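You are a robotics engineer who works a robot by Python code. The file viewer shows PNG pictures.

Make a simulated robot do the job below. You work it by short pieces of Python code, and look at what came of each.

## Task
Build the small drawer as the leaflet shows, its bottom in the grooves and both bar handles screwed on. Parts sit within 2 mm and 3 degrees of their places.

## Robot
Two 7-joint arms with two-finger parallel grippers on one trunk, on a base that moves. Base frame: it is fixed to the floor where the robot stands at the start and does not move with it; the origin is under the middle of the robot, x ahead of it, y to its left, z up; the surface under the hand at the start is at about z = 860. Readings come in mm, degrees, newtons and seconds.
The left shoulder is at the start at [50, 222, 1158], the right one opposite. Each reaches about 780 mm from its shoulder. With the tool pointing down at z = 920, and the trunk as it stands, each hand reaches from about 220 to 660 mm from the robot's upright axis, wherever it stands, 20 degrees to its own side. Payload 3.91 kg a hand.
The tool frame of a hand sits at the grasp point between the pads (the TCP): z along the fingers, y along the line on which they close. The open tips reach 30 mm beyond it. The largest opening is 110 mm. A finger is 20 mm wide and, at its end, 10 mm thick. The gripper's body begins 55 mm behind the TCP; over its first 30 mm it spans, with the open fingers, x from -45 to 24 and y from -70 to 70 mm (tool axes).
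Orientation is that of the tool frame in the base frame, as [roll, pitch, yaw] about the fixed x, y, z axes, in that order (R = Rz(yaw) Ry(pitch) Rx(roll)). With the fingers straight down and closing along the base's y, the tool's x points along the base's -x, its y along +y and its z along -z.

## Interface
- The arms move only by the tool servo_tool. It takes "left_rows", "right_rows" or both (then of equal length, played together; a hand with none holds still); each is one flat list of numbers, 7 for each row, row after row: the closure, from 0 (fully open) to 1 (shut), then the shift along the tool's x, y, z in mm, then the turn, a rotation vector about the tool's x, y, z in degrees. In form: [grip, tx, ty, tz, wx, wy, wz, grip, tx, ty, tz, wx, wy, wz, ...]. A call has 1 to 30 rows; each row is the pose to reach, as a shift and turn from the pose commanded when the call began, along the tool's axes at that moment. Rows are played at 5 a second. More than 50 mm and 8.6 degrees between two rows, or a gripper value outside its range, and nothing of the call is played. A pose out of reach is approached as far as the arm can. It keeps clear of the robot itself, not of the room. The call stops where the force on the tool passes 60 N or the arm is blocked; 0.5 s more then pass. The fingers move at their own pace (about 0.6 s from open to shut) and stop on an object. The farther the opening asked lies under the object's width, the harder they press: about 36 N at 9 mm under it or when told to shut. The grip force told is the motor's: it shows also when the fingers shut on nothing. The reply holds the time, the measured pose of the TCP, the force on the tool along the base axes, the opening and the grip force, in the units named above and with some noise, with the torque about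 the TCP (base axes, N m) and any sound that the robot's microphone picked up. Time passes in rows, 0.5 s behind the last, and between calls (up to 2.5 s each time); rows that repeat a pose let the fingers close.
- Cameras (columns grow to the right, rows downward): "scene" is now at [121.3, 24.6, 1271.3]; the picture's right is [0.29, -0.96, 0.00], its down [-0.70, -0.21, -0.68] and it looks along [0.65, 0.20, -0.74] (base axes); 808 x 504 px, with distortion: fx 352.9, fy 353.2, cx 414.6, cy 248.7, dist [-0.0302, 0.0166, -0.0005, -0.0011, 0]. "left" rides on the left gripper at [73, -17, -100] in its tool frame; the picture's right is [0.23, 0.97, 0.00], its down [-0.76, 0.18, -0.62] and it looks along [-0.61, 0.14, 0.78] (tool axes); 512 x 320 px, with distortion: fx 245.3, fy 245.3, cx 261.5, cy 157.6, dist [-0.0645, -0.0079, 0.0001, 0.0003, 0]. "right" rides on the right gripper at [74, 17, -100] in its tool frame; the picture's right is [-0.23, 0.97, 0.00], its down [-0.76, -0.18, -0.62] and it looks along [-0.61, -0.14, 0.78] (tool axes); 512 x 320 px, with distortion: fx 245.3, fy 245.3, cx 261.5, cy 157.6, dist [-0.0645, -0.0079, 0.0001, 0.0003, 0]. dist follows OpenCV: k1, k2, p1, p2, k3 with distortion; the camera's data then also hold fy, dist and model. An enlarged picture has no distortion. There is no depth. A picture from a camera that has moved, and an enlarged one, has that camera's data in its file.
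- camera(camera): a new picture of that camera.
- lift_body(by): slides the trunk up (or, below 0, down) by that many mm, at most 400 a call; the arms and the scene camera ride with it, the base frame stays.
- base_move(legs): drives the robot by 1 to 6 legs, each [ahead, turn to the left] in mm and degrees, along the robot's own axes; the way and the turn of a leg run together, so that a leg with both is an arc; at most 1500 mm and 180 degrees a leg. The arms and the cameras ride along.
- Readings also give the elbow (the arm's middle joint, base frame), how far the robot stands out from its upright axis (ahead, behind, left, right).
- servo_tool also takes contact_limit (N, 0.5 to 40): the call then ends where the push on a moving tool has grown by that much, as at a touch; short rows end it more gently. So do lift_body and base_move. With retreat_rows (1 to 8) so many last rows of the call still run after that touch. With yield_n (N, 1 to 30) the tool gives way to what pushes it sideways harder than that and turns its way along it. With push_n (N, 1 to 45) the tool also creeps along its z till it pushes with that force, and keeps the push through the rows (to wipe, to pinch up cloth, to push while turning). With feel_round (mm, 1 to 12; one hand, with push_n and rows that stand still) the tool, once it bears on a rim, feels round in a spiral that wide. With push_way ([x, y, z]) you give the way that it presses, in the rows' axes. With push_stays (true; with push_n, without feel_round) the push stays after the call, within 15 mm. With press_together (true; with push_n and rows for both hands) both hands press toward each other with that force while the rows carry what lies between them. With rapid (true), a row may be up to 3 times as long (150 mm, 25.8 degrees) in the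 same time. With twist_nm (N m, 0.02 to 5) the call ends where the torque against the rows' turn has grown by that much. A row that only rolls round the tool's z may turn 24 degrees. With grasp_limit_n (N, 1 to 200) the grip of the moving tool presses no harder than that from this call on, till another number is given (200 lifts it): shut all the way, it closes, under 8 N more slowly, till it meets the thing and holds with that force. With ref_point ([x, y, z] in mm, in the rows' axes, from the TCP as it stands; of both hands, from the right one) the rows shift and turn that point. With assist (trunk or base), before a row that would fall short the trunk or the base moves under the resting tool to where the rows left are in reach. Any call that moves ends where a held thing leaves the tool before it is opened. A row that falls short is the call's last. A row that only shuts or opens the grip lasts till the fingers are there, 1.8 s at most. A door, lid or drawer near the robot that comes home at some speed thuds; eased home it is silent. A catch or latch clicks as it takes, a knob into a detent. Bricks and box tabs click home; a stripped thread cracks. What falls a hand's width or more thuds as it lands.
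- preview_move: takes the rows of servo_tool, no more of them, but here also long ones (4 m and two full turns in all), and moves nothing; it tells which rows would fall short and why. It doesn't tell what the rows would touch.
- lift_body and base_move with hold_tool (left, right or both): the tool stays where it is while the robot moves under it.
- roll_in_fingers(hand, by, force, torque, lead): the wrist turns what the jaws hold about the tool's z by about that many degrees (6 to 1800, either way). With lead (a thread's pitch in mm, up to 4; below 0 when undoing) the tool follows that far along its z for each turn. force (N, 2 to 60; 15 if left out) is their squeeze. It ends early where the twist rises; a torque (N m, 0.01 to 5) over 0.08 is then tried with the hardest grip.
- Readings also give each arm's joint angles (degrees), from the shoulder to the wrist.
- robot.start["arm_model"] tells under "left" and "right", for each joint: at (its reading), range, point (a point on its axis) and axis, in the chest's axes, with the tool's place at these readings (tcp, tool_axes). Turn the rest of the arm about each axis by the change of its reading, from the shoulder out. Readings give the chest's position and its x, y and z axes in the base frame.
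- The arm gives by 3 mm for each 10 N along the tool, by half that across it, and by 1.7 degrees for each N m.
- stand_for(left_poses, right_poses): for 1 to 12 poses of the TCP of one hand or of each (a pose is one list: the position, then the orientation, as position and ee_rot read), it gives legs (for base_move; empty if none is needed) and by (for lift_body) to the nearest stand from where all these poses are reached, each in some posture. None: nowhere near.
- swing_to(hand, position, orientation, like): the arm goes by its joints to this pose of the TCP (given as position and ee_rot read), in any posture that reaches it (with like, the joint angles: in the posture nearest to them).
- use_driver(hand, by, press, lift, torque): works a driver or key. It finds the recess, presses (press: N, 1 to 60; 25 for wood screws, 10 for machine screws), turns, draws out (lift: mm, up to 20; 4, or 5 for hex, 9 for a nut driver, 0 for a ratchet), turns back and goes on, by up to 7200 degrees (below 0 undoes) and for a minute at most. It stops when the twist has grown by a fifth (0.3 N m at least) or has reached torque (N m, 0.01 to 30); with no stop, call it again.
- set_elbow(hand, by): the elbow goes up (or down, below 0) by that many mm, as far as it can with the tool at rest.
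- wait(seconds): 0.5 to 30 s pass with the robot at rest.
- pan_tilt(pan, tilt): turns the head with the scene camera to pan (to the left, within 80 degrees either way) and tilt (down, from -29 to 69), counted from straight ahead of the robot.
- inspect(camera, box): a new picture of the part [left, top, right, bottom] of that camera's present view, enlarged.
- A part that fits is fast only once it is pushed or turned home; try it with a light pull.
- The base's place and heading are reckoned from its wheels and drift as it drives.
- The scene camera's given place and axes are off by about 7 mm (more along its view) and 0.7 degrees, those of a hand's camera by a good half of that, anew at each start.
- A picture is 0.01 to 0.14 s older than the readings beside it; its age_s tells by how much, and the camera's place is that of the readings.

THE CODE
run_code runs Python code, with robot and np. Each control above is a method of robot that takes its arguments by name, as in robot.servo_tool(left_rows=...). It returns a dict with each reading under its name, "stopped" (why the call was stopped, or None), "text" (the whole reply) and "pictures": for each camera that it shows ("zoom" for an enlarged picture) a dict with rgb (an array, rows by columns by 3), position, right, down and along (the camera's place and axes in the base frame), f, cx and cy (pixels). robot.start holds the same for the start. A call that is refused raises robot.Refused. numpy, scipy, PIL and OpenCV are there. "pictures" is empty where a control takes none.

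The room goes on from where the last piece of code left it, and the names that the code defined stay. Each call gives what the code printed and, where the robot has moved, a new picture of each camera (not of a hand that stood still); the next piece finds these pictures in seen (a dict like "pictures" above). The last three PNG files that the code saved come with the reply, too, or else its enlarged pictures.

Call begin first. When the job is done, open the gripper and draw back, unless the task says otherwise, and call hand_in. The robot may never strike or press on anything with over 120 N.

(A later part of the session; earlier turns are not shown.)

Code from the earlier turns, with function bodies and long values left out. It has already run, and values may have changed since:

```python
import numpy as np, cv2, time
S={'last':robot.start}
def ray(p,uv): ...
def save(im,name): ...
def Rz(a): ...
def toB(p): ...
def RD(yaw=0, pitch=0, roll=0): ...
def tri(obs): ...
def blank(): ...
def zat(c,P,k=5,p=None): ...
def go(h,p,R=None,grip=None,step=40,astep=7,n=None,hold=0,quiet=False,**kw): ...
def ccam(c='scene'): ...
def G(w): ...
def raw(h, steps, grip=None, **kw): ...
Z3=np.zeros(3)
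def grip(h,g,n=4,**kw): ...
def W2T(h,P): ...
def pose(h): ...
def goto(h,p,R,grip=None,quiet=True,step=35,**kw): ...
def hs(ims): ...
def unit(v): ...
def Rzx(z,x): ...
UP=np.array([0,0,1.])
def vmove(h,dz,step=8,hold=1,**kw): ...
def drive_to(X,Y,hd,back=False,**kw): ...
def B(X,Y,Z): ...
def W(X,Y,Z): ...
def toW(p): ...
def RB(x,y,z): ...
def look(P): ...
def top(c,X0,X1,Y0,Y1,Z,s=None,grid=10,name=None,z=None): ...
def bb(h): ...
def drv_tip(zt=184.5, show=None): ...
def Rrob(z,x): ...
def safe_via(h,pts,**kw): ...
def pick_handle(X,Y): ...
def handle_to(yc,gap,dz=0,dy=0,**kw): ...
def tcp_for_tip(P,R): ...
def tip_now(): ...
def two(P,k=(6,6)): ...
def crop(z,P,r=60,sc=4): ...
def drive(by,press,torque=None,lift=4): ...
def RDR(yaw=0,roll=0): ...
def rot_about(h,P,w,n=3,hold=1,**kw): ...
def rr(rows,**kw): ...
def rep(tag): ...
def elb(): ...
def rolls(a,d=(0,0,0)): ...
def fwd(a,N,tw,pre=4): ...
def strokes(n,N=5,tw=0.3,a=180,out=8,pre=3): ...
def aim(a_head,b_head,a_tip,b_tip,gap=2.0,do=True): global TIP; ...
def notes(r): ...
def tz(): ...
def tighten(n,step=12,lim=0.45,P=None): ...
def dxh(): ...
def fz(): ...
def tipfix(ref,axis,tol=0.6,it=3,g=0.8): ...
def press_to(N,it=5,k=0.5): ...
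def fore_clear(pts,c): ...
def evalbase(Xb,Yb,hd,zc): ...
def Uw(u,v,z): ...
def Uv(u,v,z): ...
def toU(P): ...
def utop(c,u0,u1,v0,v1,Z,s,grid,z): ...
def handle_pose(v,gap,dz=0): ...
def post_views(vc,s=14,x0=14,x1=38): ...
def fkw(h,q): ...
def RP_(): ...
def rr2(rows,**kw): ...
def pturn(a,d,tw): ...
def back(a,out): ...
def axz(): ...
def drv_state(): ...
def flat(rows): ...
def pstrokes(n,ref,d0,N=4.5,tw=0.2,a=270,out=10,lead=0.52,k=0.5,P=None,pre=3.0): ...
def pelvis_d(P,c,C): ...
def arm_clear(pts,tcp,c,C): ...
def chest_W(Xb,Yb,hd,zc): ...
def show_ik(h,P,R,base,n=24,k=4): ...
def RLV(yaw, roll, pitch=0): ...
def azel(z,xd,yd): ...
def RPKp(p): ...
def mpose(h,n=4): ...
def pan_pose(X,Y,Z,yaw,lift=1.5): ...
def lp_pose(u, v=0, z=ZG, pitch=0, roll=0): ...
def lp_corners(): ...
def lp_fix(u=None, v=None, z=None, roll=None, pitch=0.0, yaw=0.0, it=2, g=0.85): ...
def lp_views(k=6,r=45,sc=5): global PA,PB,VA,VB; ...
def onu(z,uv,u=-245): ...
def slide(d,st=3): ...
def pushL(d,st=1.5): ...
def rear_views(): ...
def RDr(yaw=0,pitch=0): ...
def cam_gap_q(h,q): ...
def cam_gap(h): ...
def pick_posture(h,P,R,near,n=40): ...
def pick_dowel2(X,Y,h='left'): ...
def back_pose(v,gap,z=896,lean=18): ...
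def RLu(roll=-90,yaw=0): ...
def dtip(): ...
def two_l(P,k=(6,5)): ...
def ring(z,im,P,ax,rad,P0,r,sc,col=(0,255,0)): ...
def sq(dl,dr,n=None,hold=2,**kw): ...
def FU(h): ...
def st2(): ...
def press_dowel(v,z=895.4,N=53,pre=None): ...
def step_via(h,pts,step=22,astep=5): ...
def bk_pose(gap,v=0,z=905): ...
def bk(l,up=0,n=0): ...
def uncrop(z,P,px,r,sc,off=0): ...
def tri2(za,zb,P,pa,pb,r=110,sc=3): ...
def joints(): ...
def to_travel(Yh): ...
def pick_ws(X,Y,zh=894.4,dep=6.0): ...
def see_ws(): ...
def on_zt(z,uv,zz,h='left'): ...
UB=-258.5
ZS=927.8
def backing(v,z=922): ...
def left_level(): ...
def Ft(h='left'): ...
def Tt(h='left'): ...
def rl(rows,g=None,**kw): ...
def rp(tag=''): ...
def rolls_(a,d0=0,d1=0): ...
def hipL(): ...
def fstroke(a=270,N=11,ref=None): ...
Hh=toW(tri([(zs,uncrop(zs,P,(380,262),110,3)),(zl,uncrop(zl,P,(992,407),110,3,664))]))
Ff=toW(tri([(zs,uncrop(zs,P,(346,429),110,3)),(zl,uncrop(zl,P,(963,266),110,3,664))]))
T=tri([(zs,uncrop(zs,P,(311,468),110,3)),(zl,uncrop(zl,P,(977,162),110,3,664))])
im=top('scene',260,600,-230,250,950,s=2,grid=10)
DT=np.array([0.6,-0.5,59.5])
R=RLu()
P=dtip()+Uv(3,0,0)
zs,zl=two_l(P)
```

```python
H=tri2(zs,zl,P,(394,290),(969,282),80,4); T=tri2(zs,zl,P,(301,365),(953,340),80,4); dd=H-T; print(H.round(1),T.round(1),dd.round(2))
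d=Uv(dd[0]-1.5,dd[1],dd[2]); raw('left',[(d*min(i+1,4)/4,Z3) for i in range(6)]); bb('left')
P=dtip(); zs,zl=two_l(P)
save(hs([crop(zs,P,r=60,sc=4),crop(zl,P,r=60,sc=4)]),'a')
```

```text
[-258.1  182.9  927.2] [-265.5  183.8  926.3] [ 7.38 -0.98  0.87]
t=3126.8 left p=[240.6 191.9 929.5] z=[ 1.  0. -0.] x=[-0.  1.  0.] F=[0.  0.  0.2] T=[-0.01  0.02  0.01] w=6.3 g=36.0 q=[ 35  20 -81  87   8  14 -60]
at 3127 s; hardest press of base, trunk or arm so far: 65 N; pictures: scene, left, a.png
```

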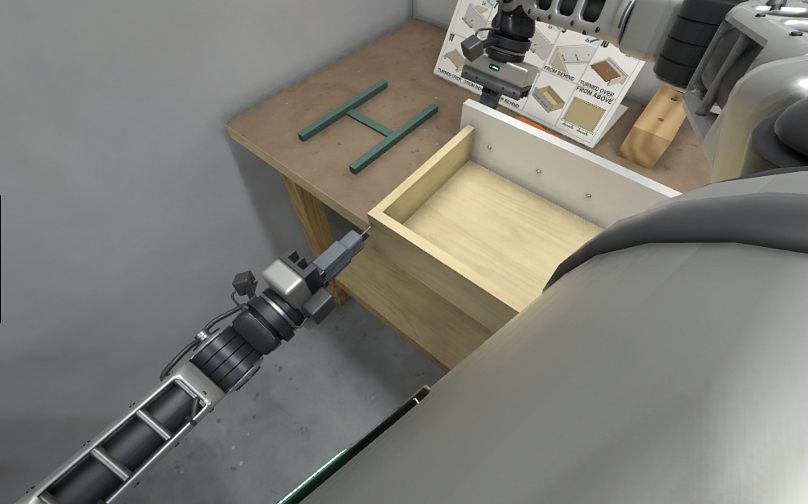

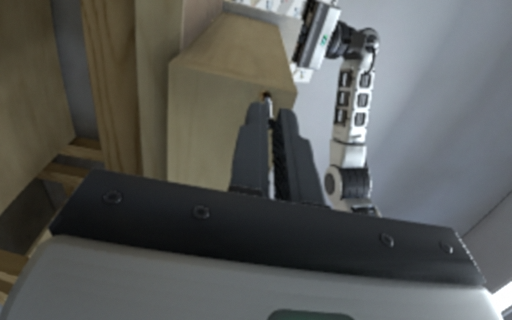

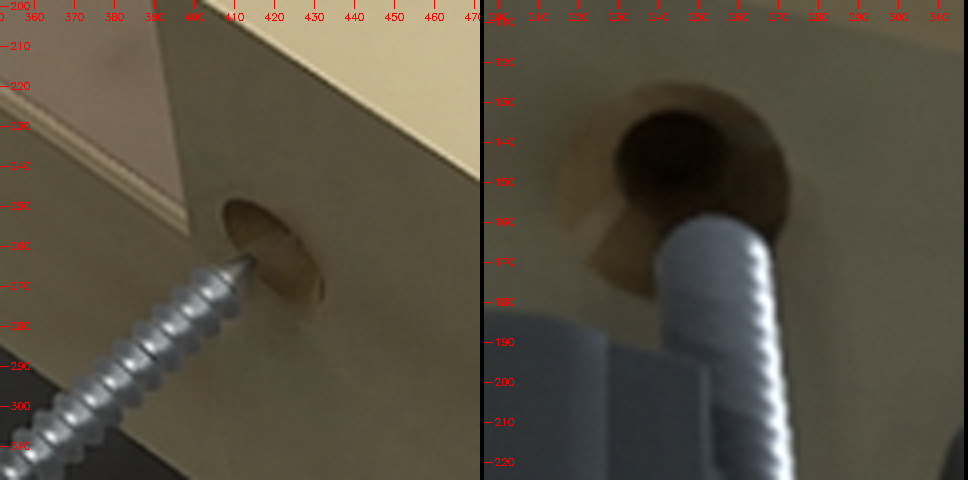

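```python
H=tri2(zs,zl,P,(273,252),(673,190),60,4); T=tri2(zs,zl,P,(258,254),(712,224),60,4); dd=H-T; print(dd.round(2))
d=Uv(0,dd[1]*0.8,dd[2]*0.7); raw('left',[(d,Z3)]*3); rp()
r=raw('left',[(Uv(0.8*(i+1),0,0),Z3) for i in range(29)],contact_limit=4); rp()
P=Uw(UB-5,183,ZS); zs,zl=two_l(P)
save(hs([crop(zs,P,r=60,sc=4),crop(zl,P,r=80,sc=3)]),'a')
```

```text
[ 1.46  0.28 -1.5 ]
 pt [-261.2  184.   928.7] Ft [-0.4 -0.3 -0.6] Tt [ 0.02  0.01 -0.03] w 6.3 q7 -61 R [ 0.   0.1 -0.3]
   ! stopped in row 27 (left hand): the force on the tool changed by as much as was asked; the commanded pose now lies on the row's line, as far along as the tool got
 pt [-241.7  183.7  928. ] Ft [ 0.9 -2.3  0.3] Tt [ 0.06 -0.    0.03] w 6.3 q7 -60 R [ 0.4 -0.8  0.3]
at 3133 s; hardest press of base, trunk or arm so far: 65 N; pictures: scene, left, a.png
```

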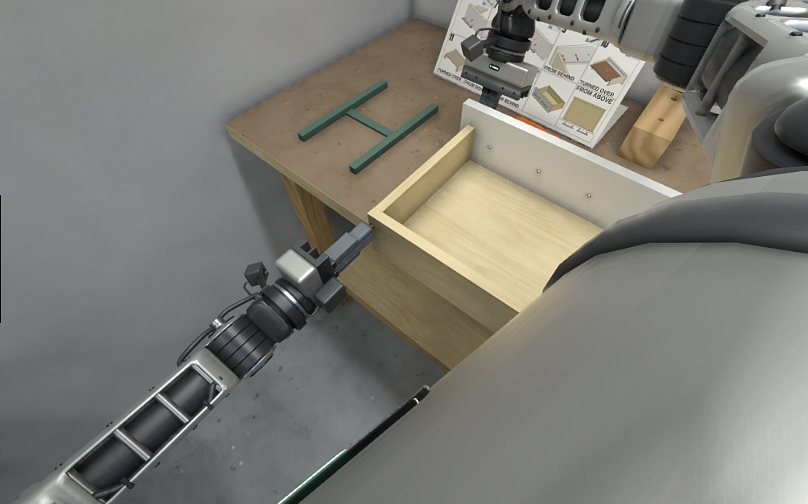

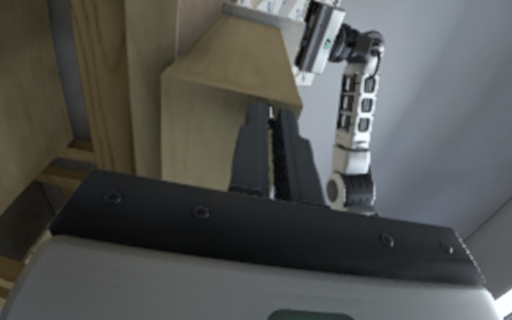

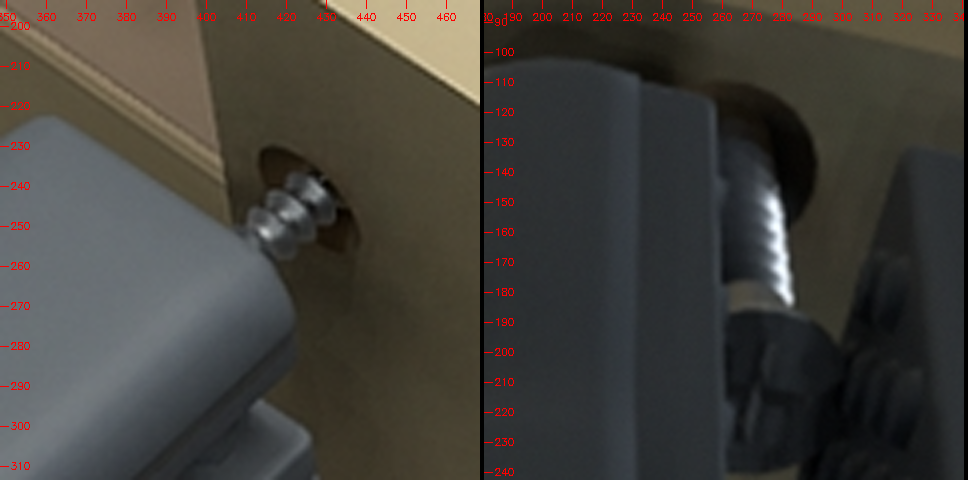

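```python
sq(Uv(4.5,0,-0.4),Uv(-3.5,0,-0.3),n=4); rp()
r=rl([((0,0,0.5*k/5),(0,0,20*k)) for k in range(1,6)]+[((0,0,0.5),(0,0,100))]*2,twist_nm=0.25); rp()
rl([((0,0,-2),Z3),((0,0,-4),Z3),((0,0,-5.5),Z3),((0,0,-5.5),Z3),((0,0,-5.5),Z3)]); rp('pull')
rl([((0,0,0.8),Z3),((0,0,1.5),Z3),((0,0,1.5),Z3)]); rp()
grip('left',G(22),n=3)
rl([((0,0,-d),Z3) for d in (4,10,18,26)]+[((0,0,-26),(0,0,-a)) for a in (20,40,60,80,100,100)]); rp()
P=Uw(UB-9,183,ZS); zs,zl=two_l(P)
save(hs([crop(zs,P,r=60,sc=4),crop(zl,P,r=80,sc=3)]),'a')
```

```text
L [-300.8  182.9  928.9] F [-9.7 -0.5  0.2] w 6.3 | R [ 37.2 179.5 950.2] F [ 7.3 -0.1  0.2]
 pt [-241.3  183.6  928.2] Ft [-0.5  0.2 -9.7] Tt [ 0.03 -0.03 -0.01] w 6.3 q7 -60 R [ 7.3 -0.1  0.2]
 pt [-240.   184.6  928.6] Ft [-3.   0.6 -7. ] Tt [ 0.04 -0.1  -0.07] w 6.3 q7 -122 R [ 6.  -0.8  0. ]
pull pt [-241.9  182.9  929.8] Ft [-3.9  1.  -1.3] Tt [ 0.   -0.09  0.  ] w 6.3 q7 -123 R [ 2.1 -0.8 -1. ]
 pt [-242.4  182.8  930.4] Ft [-3.8  1.9 -2.2] Tt [-0.07 -0.1  -0.02] w 6.3 q7 -123 R [4.1 0.  0.1]
 pt [-266.7  184.6  928.4] Ft [-0.1 -0.2 -0.2] Tt [0.02 0.   0.02] w 22.0 q7 -60 R [ 3.2  0.2 -0.7]
at 3142 s; hardest press of base, trunk or arm so far: 65 N; pictures: scene, left, a.png
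```

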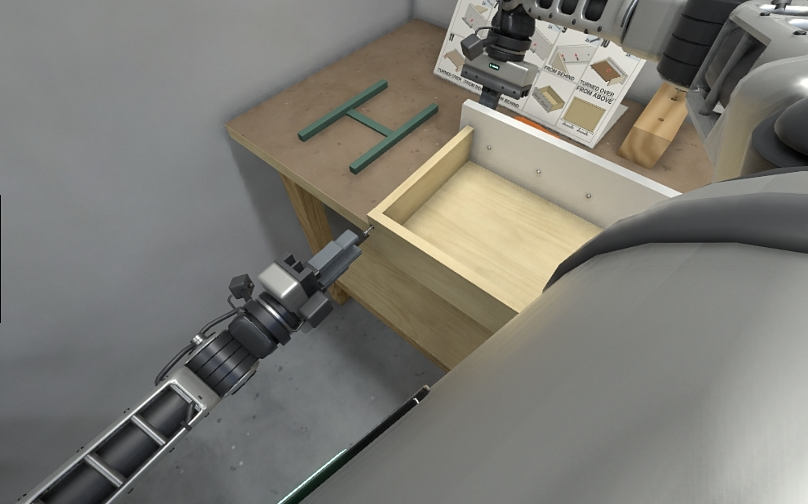

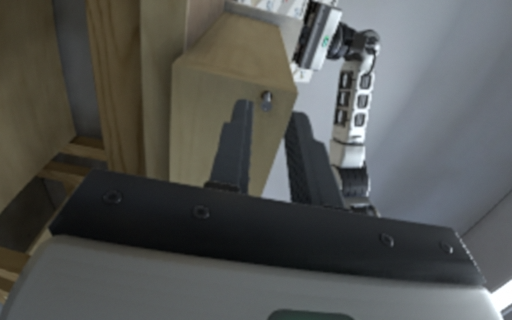

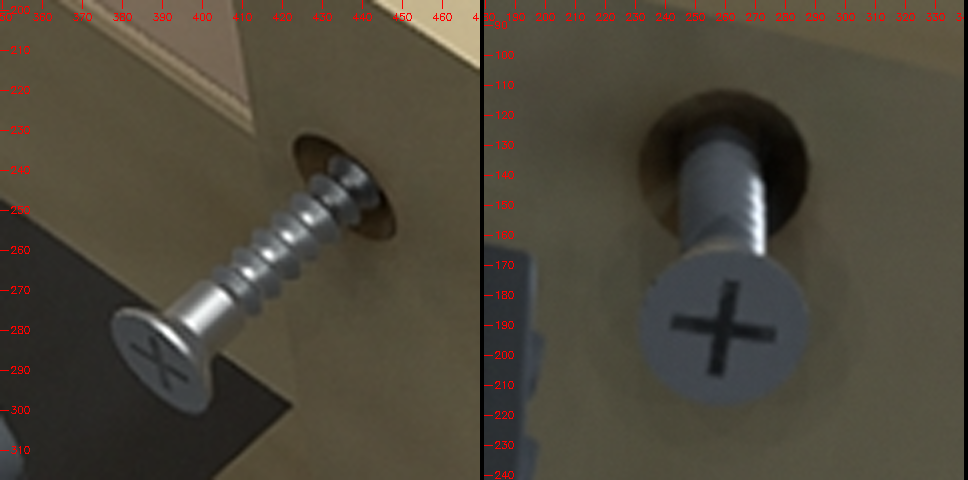

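```python
H=tri([(zs,uncrop(zs,P,(345,187),60,4)),(zl,uncrop(zl,P,(723,168),80,3,484))]); T=tri([(zs,uncrop(zs,P,(160,362),60,4)),(zl,uncrop(zl,P,(724,328),80,3,484))]); print(toU(H).round(1),toU(T).round(1)); HEADL=toU(T)
sq(Uv(-25,0,0),Uv(14,0,0),n=5)
ok=step_via('left',[(W(120,215,980),RLu()),(W(40,260,1070),RLu())],step=30,astep=7)
p,R=pose('right')
ok=step_via('right',[(p+UP*90,R),(W(660,150,1060),RD(-45,0)),(W(700,120,1010),RD(-90,0))],step=30,astep=7)
grip('right',G(60),n=3)
z=ccam('right'); save(top('right',640,790,-20,220,874,s=4,grid=10,z=z),'a')
```

```text
[-259.6  182.3  927.2] [-276.4  182.1  927.2]
L [-351.2  183.1  928.7] F [-0.4 -0.1 -0.8] w 22.0 | R [ 48.8 178.9 947. ] F [-0.2 -0.3  0.2]
[120. 216. 980.] [ 38  44 -80 107   8  18 -53] cam 117 elbow [-337.  147. 1065.] w 22.0 F [0.2 0.4 1.2]
[  38.  259. 1070.] [ 54  63 -83 116   8  26 -37] cam 117 elbow [-402.  147. 1156.] w 22.0 F [-0.7 -0.3  0.2]
[ 609.  189. 1038.] [  74   66  -68   58  -83   99 -111] cam 113 elbow [ 535.  -68. 1210.] w 0.0 F [ 0.  -0.2 -0.3]
[ 657.  152. 1060.] [ 75  75 -69  70 -96  95 -64] cam 117 elbow [ 545. -114. 1225.] w 0.0 F [ 0.7  0.6 -0.1]
[ 702.  119. 1010.] [ 68  76 -69  61 -95  88 -28] cam 117 elbow [ 545. -121. 1213.] w 0.0 F [0.8 0.  0.2]
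at 3152 s; hardest press of base, trunk or arm so far: 65 N; pictures: scene, right, left, a.png
```

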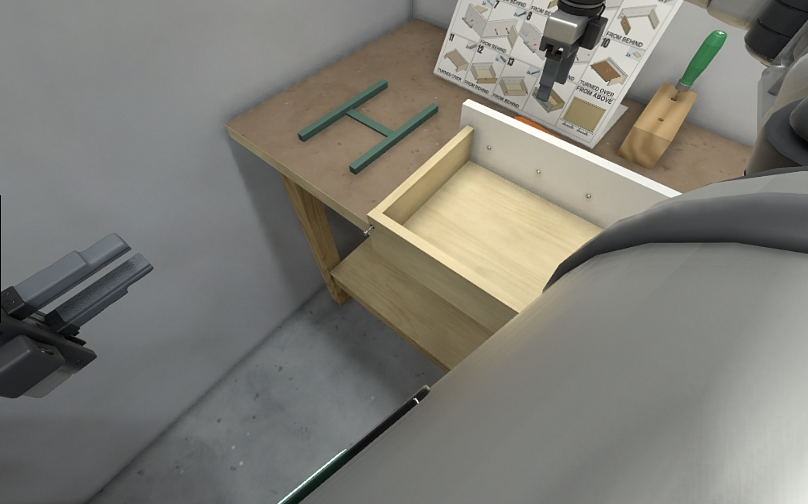

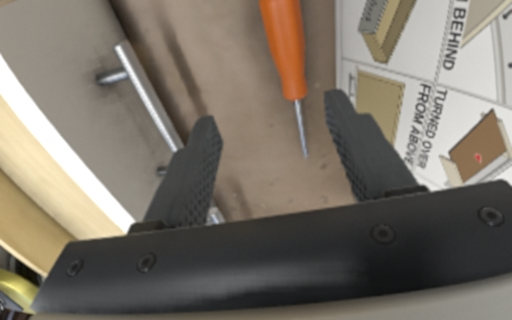

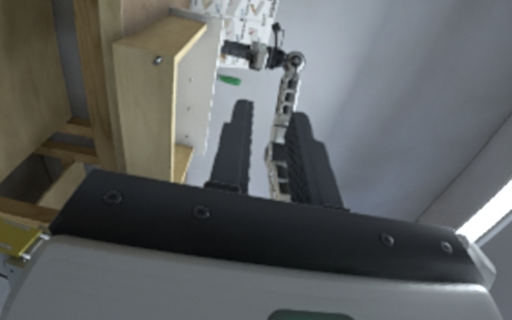

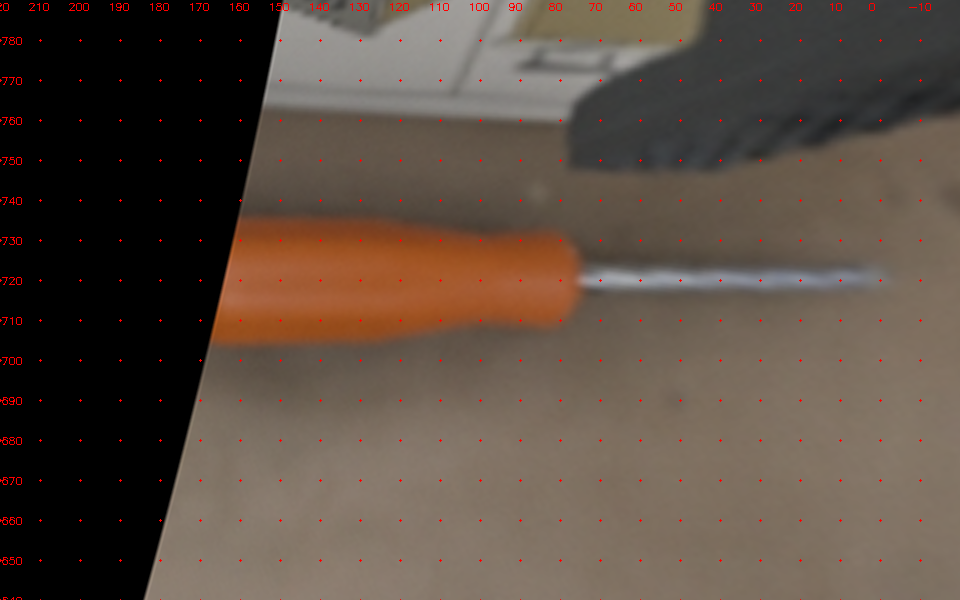

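```python
RK=Rzx(B(0.174,0,-0.985),B(0,1,0))
A0=W(720.3,88,873.3)
grip('right',G(42),n=2)
goto('right',A0-RK[:,2]*95,RK,step=15); bb('right')
z=ccam('right'); save(top('right',660,790,-20,200,874,s=4,grid=10,z=z),'a')
r=go('right',A0-RK[:,2]*55,RK,step=2,contact_limit=2.5); bb('right')
zs=zat('scene',W(740,90,930),4); save(zs['rgb'],'b')
```

```text
t=3154.9 right p=[704.9  88.1 967.1] z=[ 0.18  0.   -0.98] x=[0. 1. 0.] F=[-0.  -0.3  0.7] T=[-0.01  0.02  0.01] w=41.8 g=0.0 q=[  60   84  -73   75 -100   73  -20]
t=3159.4 right p=[710.2  87.6 927.2] z=[ 0.17  0.   -0.99] x=[0. 1. 0.] F=[ 0.4 -0.6  0.3] T=[ 0.    0.   -0.01] w=41.8 g=0.0 q=[ 56  80 -75  70 -98  67 -21]
t=3159.4 right p=[710.2  87.6 927.2] z=[ 0.17  0.   -0.99] x=[0. 1. 0.] F=[ 0.4 -0.6  0.3] T=[ 0.    0.   -0.01] w=41.8 g=0.0 q=[ 56  80 -75  70 -98  67 -21]
at 3159 s; hardest press of base, trunk or arm so far: 65 N; pictures: scene, right, a.png, b.png
```

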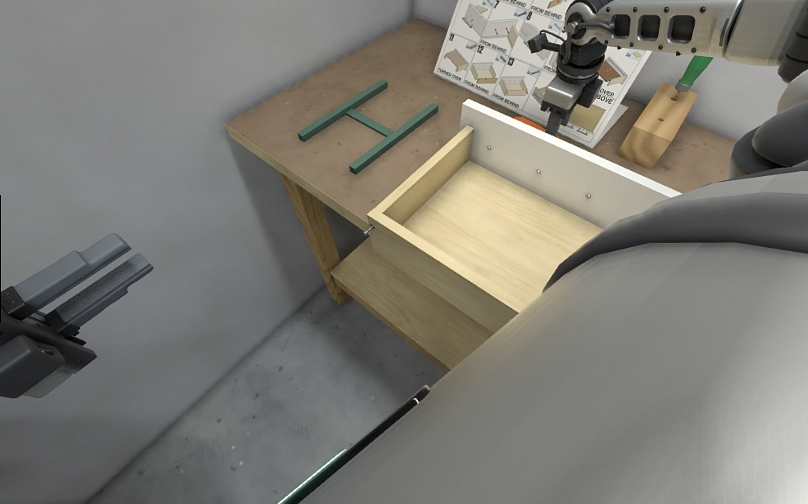

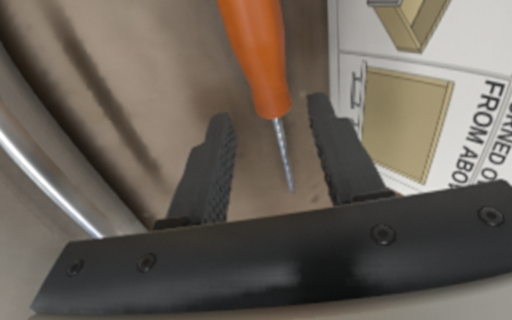

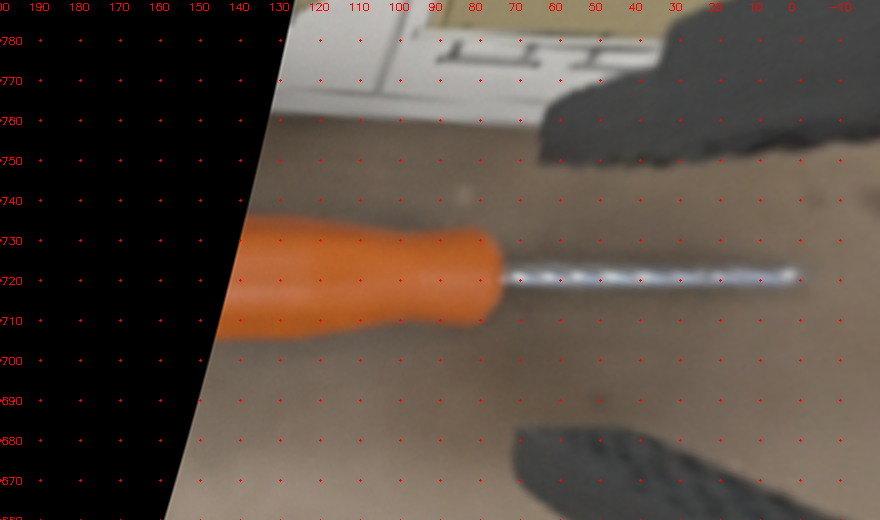

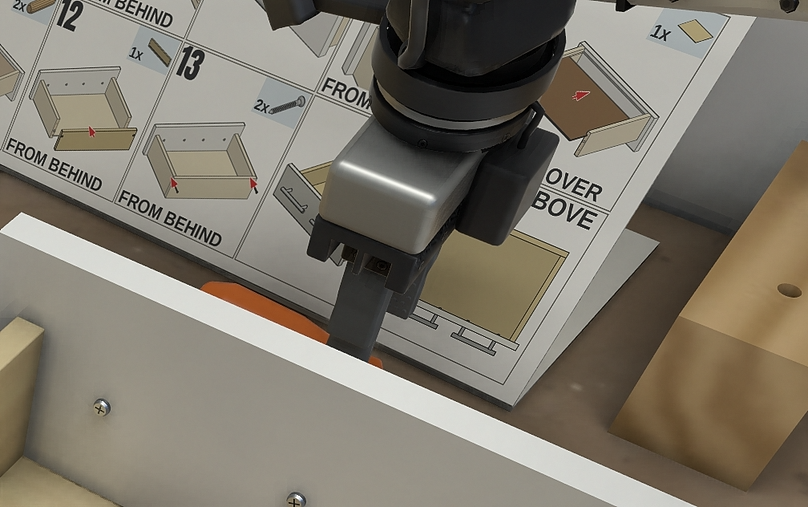

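```python
A0=W(721.0,88,873.3)
r=go('right',A0-RK[:,2]*22.5,RK,step=2,hold=1,contact_limit=2.5); bb('right')
if r['stopped']: vmove('right',1.2,step=1)
grip('right',1,n=6); bb('right')
pr,Rr=pose('right'); DA=(Rr.T@(A0-pr),Rr.T@B(0,-1,0),Rr.T@UP); print(DA)
raw('right',[(B(-0.5*k,0,2.5*k),Z3) for k in range(1,9)]+[(B(-4-3*k,0,20+15*k),Z3) for k in range(1,8)]+[(B(-25,0,125),Z3)]); bb('right'); blank()
```

```text
t=3163.2 right p=[716.4  88.2 895.9] z=[ 0.17  0.   -0.99] x=[-0.  1.  0.] F=[0.4 0.  0.3] T=[ 0.01 -0.04  0.  ] w=41.8 g=0.1 q=[ 53  77 -76  64 -98  63 -23]
t=3163.2 right p=[716.4  88.2 895.9] z=[ 0.17  0.   -0.99] x=[-0.  1.  0.] F=[0.4 0.  0.3] T=[ 0.01 -0.04  0.  ] w=41.8 g=0.1 q=[ 53  77 -76  64 -98  63 -23]
t=3164.8 right p=[716.3  88.  895.8] z=[ 0.17  0.   -0.99] x=[0. 1. 0.] F=[ 0.3 -0.  -0.4] T=[-0.   -0.02  0.01] w=21.4 g=36.2 q=[ 53  77 -76  64 -98  63 -23]
(array([-0.07,  0.73, 22.99]), array([-1.,  0., -0.]), array([ 0.  ,  0.17, -0.99]))
t=3168.4 right p=[ 691.3   88.2 1021.8] z=[ 0.17  0.   -0.98] x=[0. 1. 0.] F=[-0.3 -0.1 -0.8] T=[-0.05 -0.01  0.02] w=21.4 g=35.7 q=[  63   87  -67   81 -100   82  -18]
at 3168 s; hardest press of base, trunk or arm so far: 65 N; pictures: scene, right
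```

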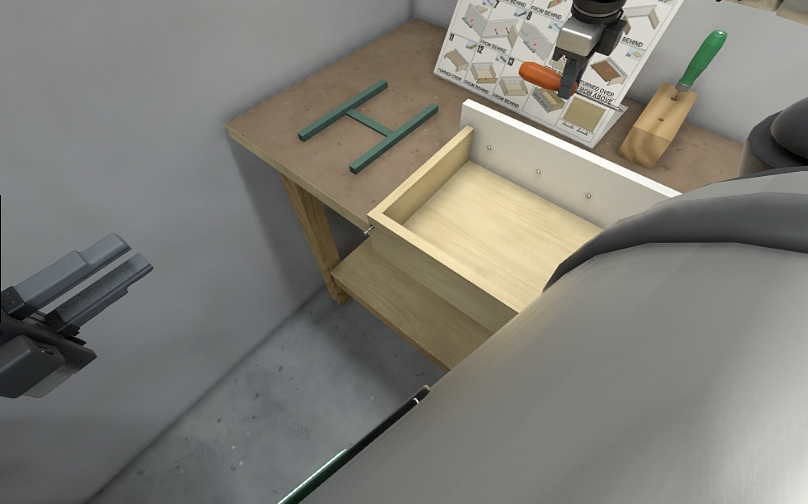

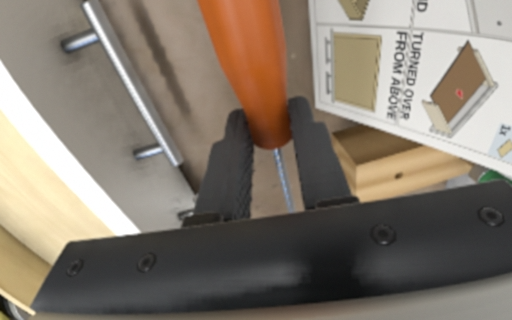

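```python
RP=Rz(90)@RK
A1=W(203,265,1045)
ok=step_via('right',[(W(600,120,1090),Rz(20)@RK),(W(400,200,1090),Rz(65)@RK),(A1-RP@DA[0],RP)])
goto('right',A1-RP@DA[0],RP); bb('right')
grip('left',G(44),n=2)
LH=Rzx(B(1,0,0),B(0,1,0))
goto('left',W(50,265,1045),LH,step=15); bb('left')
look(W(170,265,1045))
zs=zat('scene',W(190,265,1045),3); 
a=top('scene',60,320,215,315,1045,s=4,grid=10,z=zs); 
zl=zat('left',W(150,265,1045),2.2)
save(np.ascontiguousarray(np.rot90(a,-1)),'a'); save(hs([zs['rgb'],zl['rgb']]),'b')
```

```text
[ 599.  120. 1088.] [ 68  87 -60 100 -99  94 -22] cam 117 elbow [ 545. -176. 1240.] w 21.4 F [-0.9  0.4 -0.1]
[ 401.  201. 1091.] [  70   64  -59  116 -101  100  -31] cam 117 elbow [ 537.  -64. 1204.] w 21.4 F [ 0.6  0.  -1. ]
[ 201.  259. 1068.] [  76   30  -71  110 -107  101  -29] cam 117 elbow [ 438.   83. 1180.] w 21.4 F [ 0.4  0.5 -0.2]
t=3175.8 right p=[ 203.3  260.3 1066.9] z=[ 0.    0.17 -0.98] x=[-1.  0. -0.] F=[ 0.   0.2 -1.1] T=[-0.01 -0.03  0.02] w=21.4 g=36.6 q=[  76   30  -71  109 -107  101  -30]
t=3177.8 left p=[  50.   264.8 1044.6] z=[ 1.  0. -0.] x=[-0.  1.  0.] F=[-0.   0.4 -0.1] T=[ 0.01 -0.01 -0.01] w=44.3 g=0.0 q=[ 51  59 -82 112   8  26 -39]
at 3180 s; hardest press of base, trunk or arm so far: 65 N; pictures: scene, right, left, a.png, b.png
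```

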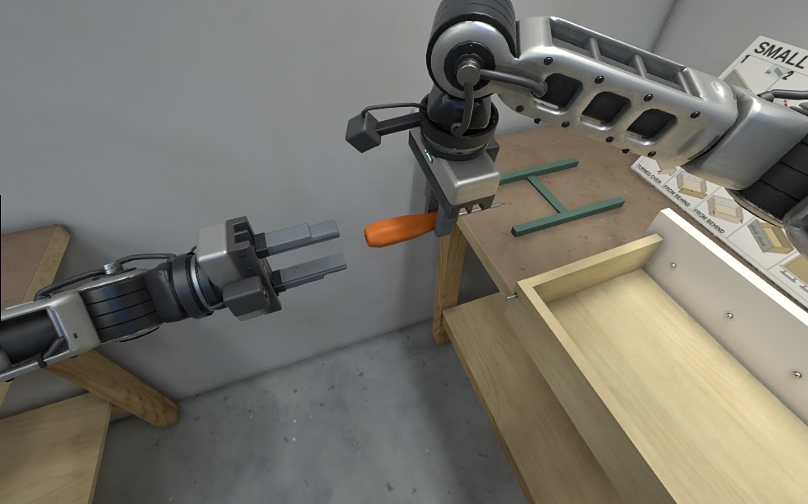

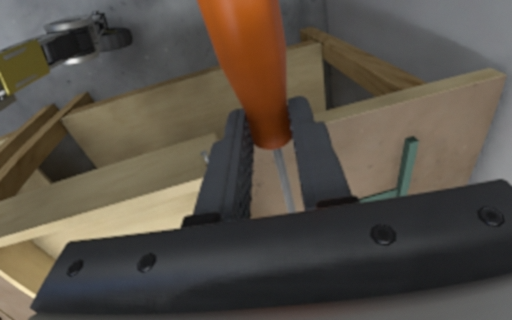

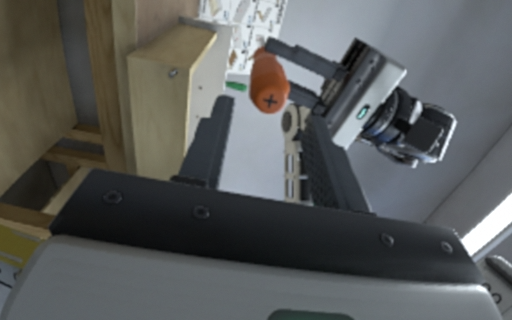

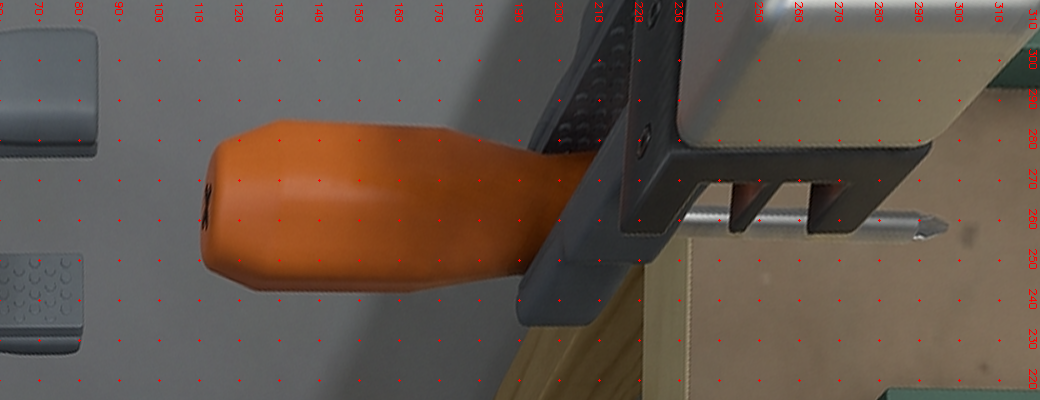

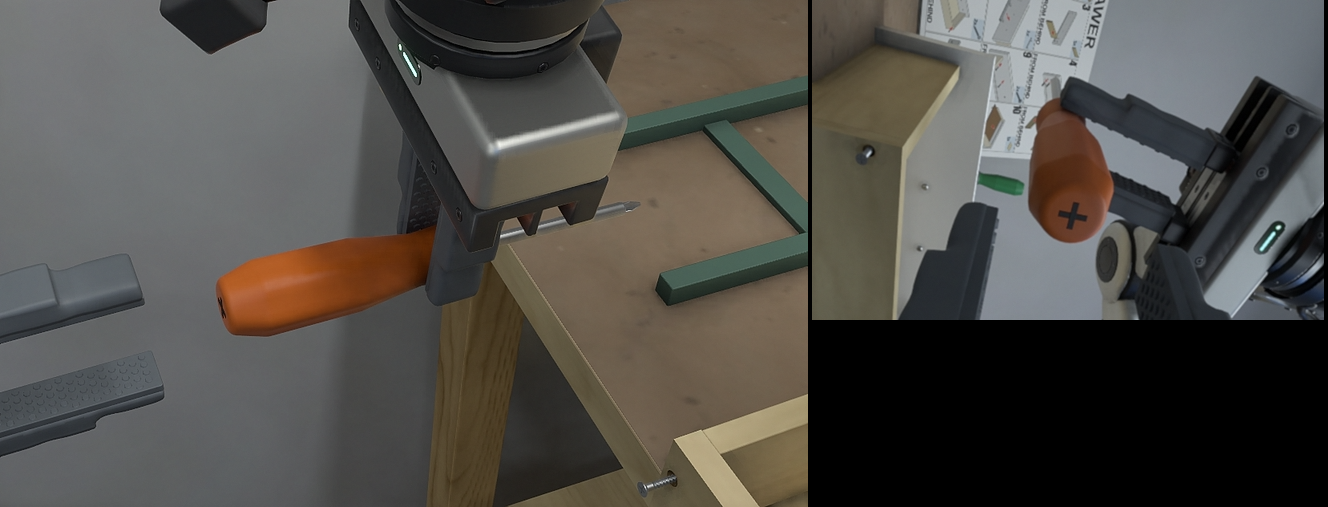

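```python
zr=ccam('right')
zs=zat('scene',W(200,265,1045),3.6)
P=W(112,264,1045); zs1=zat('scene',P,6); zl1=zat('left',P,4)
P2=W(295,262,1043); zs2=zat('scene',P2,6); zr2=zat('right',W(250,265,1045),3)
save(hs([crop(zs1,P,r=110,sc=3),crop(zl1,P,r=110,sc=3)]),'a')
save(hs([crop(zs2,P2,r=110,sc=3),crop(zr2,W(250,265,1045),r=110,sc=3)]),'b')
```

```text
at 3180 s; hardest press of base, trunk or arm so far: 65 N; pictures: a.png, b.png
```

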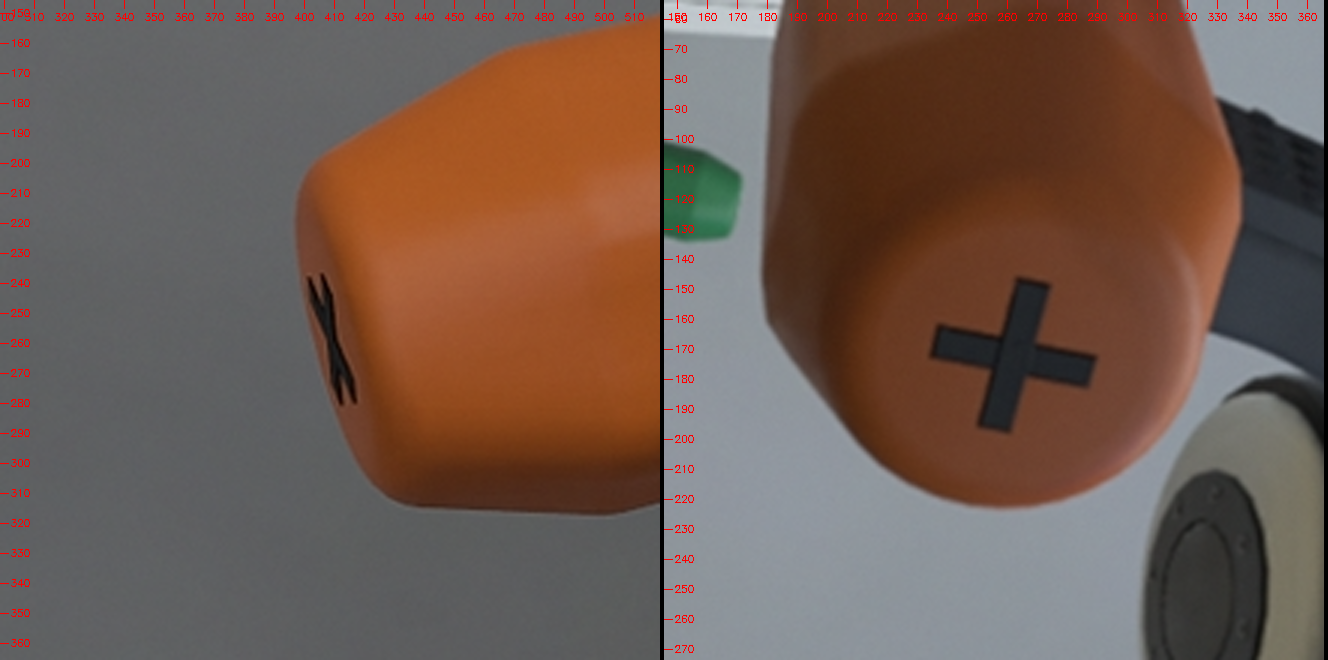

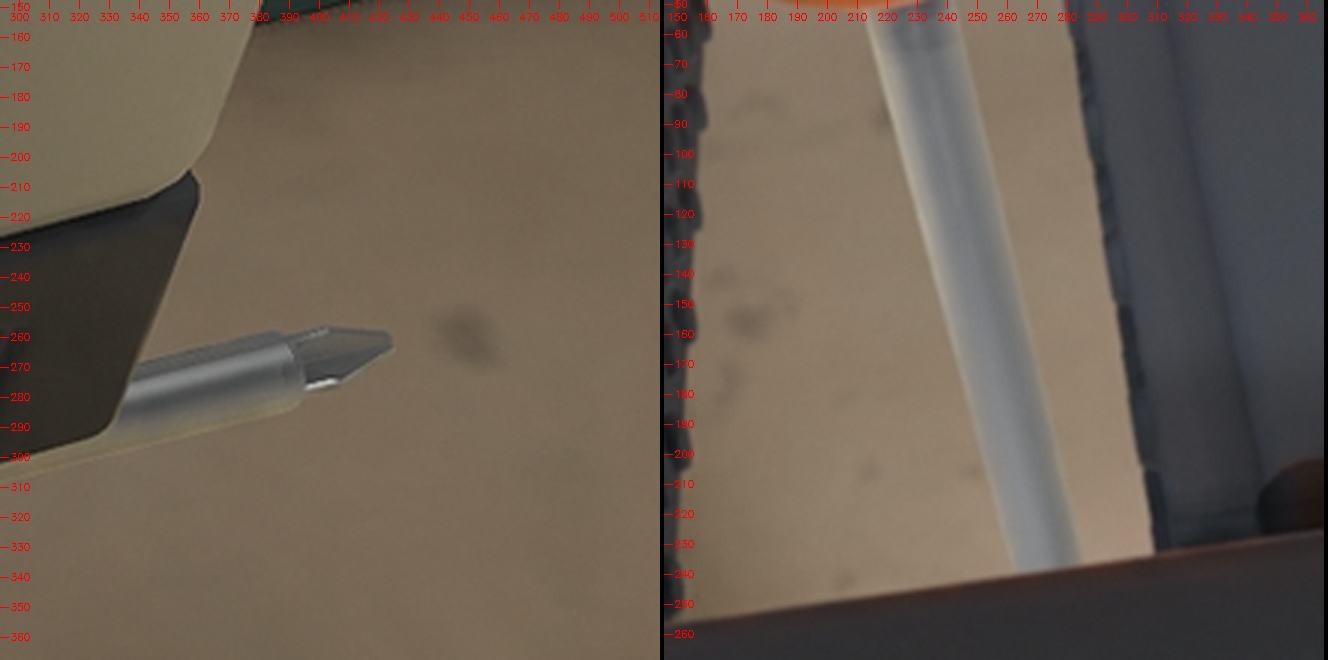

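```python
BT=tri([(zs1,uncrop(zs1,P,(331,339),110,3)),(zl1,uncrop(zl1,P,(1013,355),110,3,664))])
Pq=W(250,265,1045)
r1=ray(zr2,uncrop(zr2,Pq,(915,10),110,3,664))[0]; r2=ray(zr2,uncrop(zr2,Pq,(1048,566),110,3,664))[0]; n=unit(np.cross(r1,r2))
v=ray(zs2,uncrop(zs2,P2,(393,340),110,3))[0]; t=((zr2['position']-zs2['position'])@n)/(v@n); TP=zs2['position']+t*v
print('butt',toW(BT).round(1),'tip',toW(TP).round(1),'len',np.linalg.norm(TP-BT).round(1),'butt off plane',((BT-zr2['position'])@n).round(1),'dir',toB(unit(TP-BT)))
print('in right tool',W2T('right',BT).round(1),W2T('right',TP).round(1)); print('in left tool',W2T('left',BT).round(1),W2T('left',TP).round(1))
# cross on the butt: roll
a=ray(zl1,uncrop(zl1,P,(932,340),110,3,664))[0]; b=ray(zl1,uncrop(zl1,P,(1094,372),110,3,664))[0]; ax=unit(TP-BT)
f=lambda v: zl1['position']+v*((BT-zl1['position'])@ax)/(v@ax)
print('cross arm',toB(unit(f(b)-f(a)))); blank()
```

```text
butt [ 111.6  262.7 1046.2] tip [ 303.5  265.3 1037. ] len 192.0 butt off plane 2.5 dir [ 1.    0.01 -0.05]
in right tool [91.8 -1.5 20.6] [-100.    -0.3   30.6]
in left tool [-2.2  1.6 61.6] [ -0.1  -6.9 253.4]
cross arm [0.05 0.01 1.  ]
at 3180 s; hardest press of base, trunk or arm so far: 65 N; pictures: none, as the robot has not moved
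```

```python
ax=unit(B(1,0.003,-0.026)); LH2=Rzx(ax,B(0,1,0)); BT=W(111.3,263.6,1046.2)
goto('left',BT-ax*45,LH2,step=10); bb('left')
r=go('left',BT+ax*20,LH2,step=5,contact_limit=3,hold=1); bb('left')
if not r['stopped']:
    goto('left',BT+ax*44,LH2,step=4,contact_limit=3)
    r=raw('left',[(ax*0.8*k,Z3) for k in range(1,26)],contact_limit=2.5); bb('left'); print('butt in tool',W2T('left',BT).round(1))
zs=zat('scene',W(170,265,1045),3); save(zs['rgb'],'a')
```

```text
t=3181.1 left p=[  67.   264.2 1046.9] z=[ 1.    0.   -0.03] x=[-0.  1.  0.] F=[ 0.3  1.2 -0.1] T=[ 0.01 -0.01 -0.03] w=44.3 g=0.1 q=[ 53  56 -84 112   7  22 -37]
t=3184.1 left p=[ 130.8  264.  1046.6] z=[ 1.    0.   -0.03] x=[-0.  1.  0.] F=[-0.6  0.3 -0.1] T=[ 0.02 -0.02  0.  ] w=44.3 g=0.0 q=[ 54  45 -84 108   6  14 -37]
t=3184.1 left p=[ 130.8  264.  1046.6] z=[ 1.    0.   -0.03] x=[-0.  1.  0.] F=[-0.6  0.3 -0.1] T=[ 0.02 -0.02  0.  ] w=44.3 g=0.0 q=[ 54  45 -84 108   6  14 -37]
   ! stopped in row 12 (left hand): the force on the tool changed by as much as was asked (hand on the other arm); the commanded pose now lies on the row's line, as far along as the tool got
t=3189.2 left p=[ 162.4  263.3 1044.8] z=[ 1.    0.   -0.03] x=[-0.  1.  0.] F=[ 0.2 -0.   0.5] T=[ 0.02 -0.02  0.01] w=44.3 g=0.3 q=[ 55  39 -84 105   5  12 -36]
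butt in tool [  0.5   0.1 -51.2]
at 3189 s; hardest press of base, trunk or arm so far: 65 N; pictures: scene, left, a.png
```

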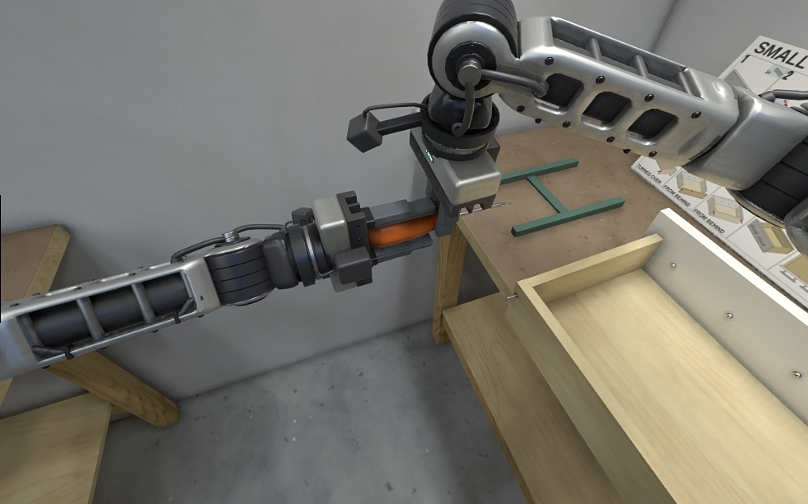

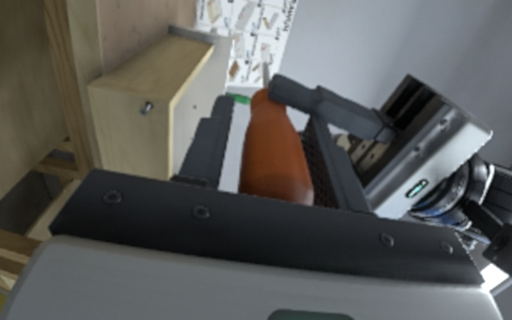

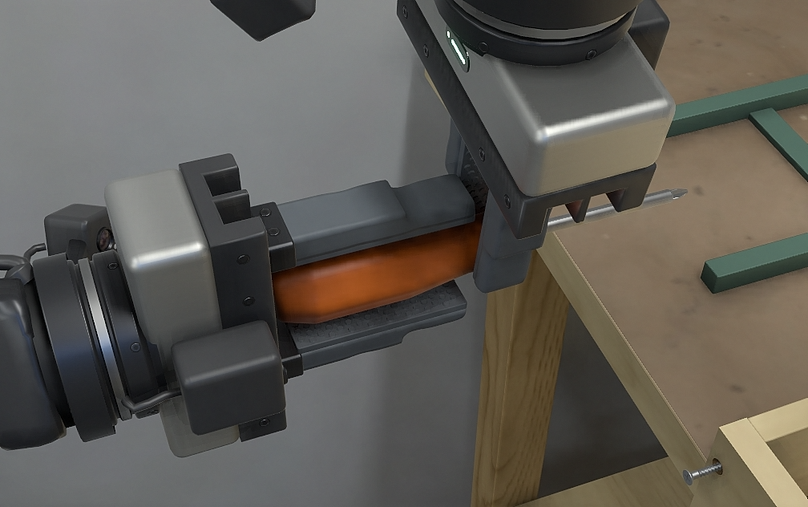

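```python
raw('left',[(-ax*1.0,Z3)]*2)
grip('left',1,n=6); bb('left'); bb('right')
assert 23<S['st']['left_gripper_width']<30
grip('right',G(36),n=3)
raw('right',[(ax*d,Z3) for d in (3,6,9,9)])
grip('right',1,n=5); bb('right'); bb('left')
grip('left',G(34),n=3)
r=raw('left',[(ax*0.6*k,Z3) for k in range(1,16)],contact_limit=2.5); bb('left'); print('butt in tool',W2T('left',BT).round(1))
grip('left',1,n=6); bb('left'); bb('right')
zs=zat('scene',W(170,265,1045),3); save(zs['rgb'],'a')
```

```text
t=3191.9 left p=[ 161.3  263.5 1046.5] z=[ 1.    0.01 -0.03] x=[-0.01  1.   -0.  ] F=[ 1.   0.2 -0.3] T=[0.03 0.19 0.01] w=26.7 g=35.9 q=[ 55  39 -84 105   5  12 -36]
t=3191.9 right p=[ 203.3  260.2 1067.8] z=[ 0.01  0.17 -0.98] x=[-1.    0.   -0.01] F=[0.2 0.1 1.1] T=[-0.07 -0.18 -0.02] w=21.4 g=36.2 q=[  76   30  -71  109 -107  101  -30]
t=3195.9 right p=[ 213.5  261.1 1070.4] z=[ 0.01  0.17 -0.98] x=[-1.    0.   -0.01] F=[ 1.1  0.1 -0.2] T=[ 0.02 -0.03  0.  ] w=21.2 g=35.5 q=[  76   32  -70  109 -106  101  -31]
t=3195.9 left p=[ 160.7  263.3 1046.3] z=[ 1.    0.01 -0.02] x=[-0.01  1.   -0.01] F=[ 0.   0.9 -0.2] T=[0.03 0.02 0.02] w=26.6 g=35.4 q=[ 55  39 -83 105   5  12 -36]
   ! stopped in row 13 (left hand): the force on the tool changed by as much as was asked; the commanded pose now lies on the row's line, as far along as the tool got
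t=3200.4 left p=[ 165.7  264.2 1045. ] z=[ 1.    0.01 -0.02] x=[-0.01  1.   -0.01] F=[-1.3  0.2 -1. ] T=[ 0.    0.   -0.01] w=33.7 g=0.0 q=[ 55  38 -83 105   5  12 -36]
butt in tool [ -0.3   0.1 -54.4]
t=3201.9 left p=[ 165.5  264.3 1044.9] z=[ 1.    0.01 -0.02] x=[-0.01  1.   -0.01] F=[-0.8  0.5  0. ] T=[-0.04 -0.01 -0.01] w=26.7 g=35.9 q=[ 55  38 -83 105   5  12 -36]
t=3201.9 right p=[ 214.   261.2 1070.2] z=[ 0.01  0.17 -0.98] x=[-1.    0.   -0.01] F=[ 0.1 -0.6  0.3] T=[ 0.03 -0.03 -0.01] w=21.2 g=36.0 q=[  76   32  -70  109 -106  101  -31]
at 3202 s; hardest press of base, trunk or arm so far: 65 N; pictures: scene, right, left, a.png
```

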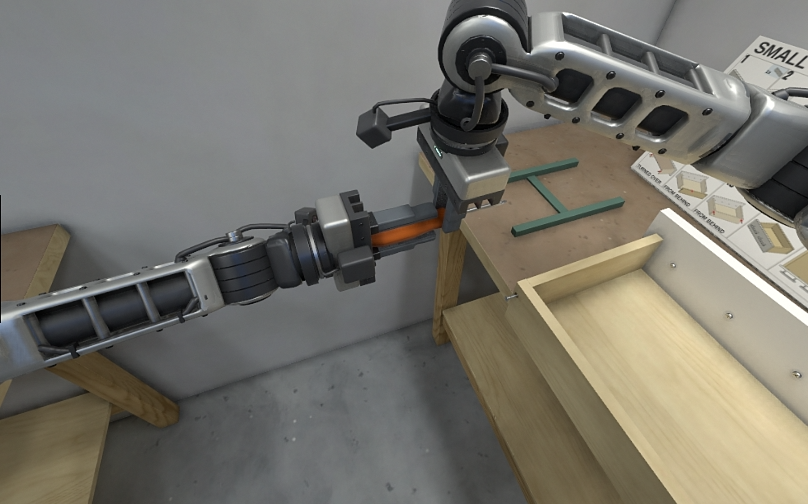

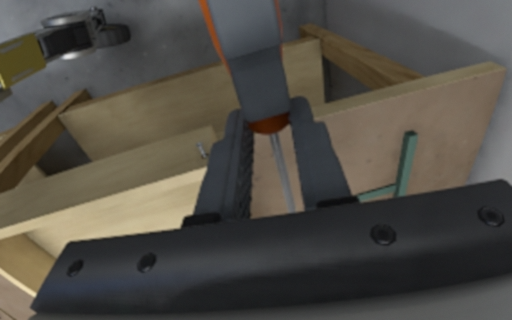

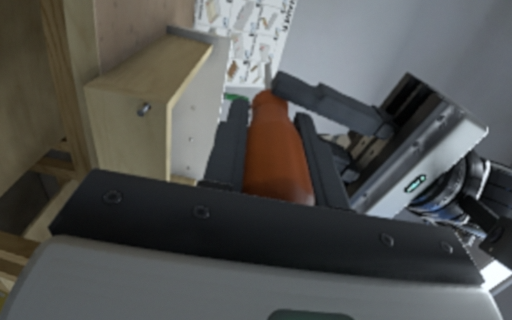

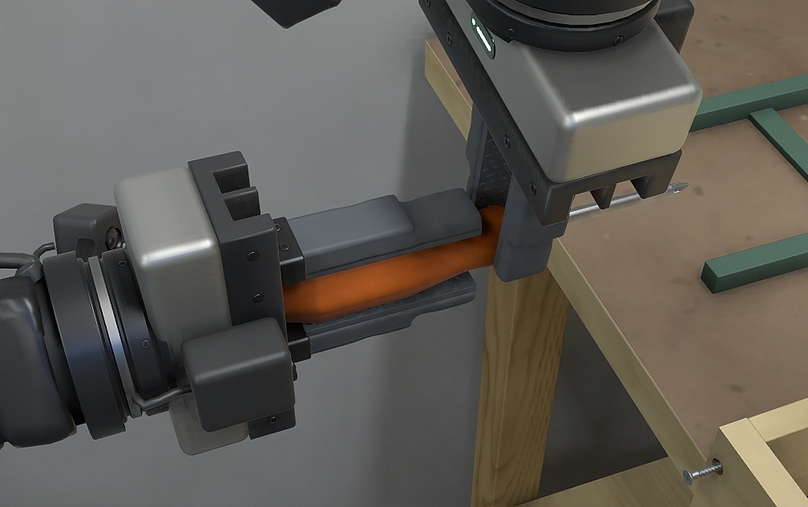

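```python
grip('right',G(44),n=3)
p,R=pose('right'); raw('right',[(-R[:,2]*d,Z3) for d in (5,15,30,50)])
ok=step_via('right',[(W(330,240,1125),RD(0,0))],step=30,astep=7)
backing(182)
goto('left',W(130,225,990),RLu(),step=15); look(W(270,200,950)); bb('left')
DT=np.array([0,0,129.5]); obs=[]; ims=[]
for a in (0,-90,-180):
    if a: rl(rolls_(-90)+[(Z3,(0,0,-90))]*2)
    P=dtip(); zs,zl=two_l(P,(6,6)); obs.append((P,zs,zl,pose('left'))); ims.append(np.vstack([crop(zs,P,r=40,sc=5),crop(zl,P,r=40,sc=5)]))
save(hs(ims),'a')
```

```text
[ 330.  239. 1123.] [ 90  48 -75 103 -86 104 -48] cam 117 elbow [ 501.   15. 1240.] w 44.4 F [-0.4  0.2 -0.1]
   ! stopped in row 22 (right hand): the force on the tool changed by as much as was asked; the commanded pose now lies on the row's line, as far along as the tool got
L [-394.3  253.8 1044.9] F [-0.4  1.  -0.5] w 26.7 | R [ 36.4 181.1 947.8] F [0.9 0.5 0. ]
t=3220.4 left p=[130.3 225.6 989.7] z=[ 1. -0. -0.] x=[ 0.  1. -0.] F=[-1.7 -0.1 -1.6] T=[-0.01  0.02 -0.02] w=26.7 g=36.2 q=[ 42  43 -80 108   4  16 -46]
at 3223 s; hardest press of base, trunk or arm so far: 65 N; pictures: scene, right, left, a.png
```

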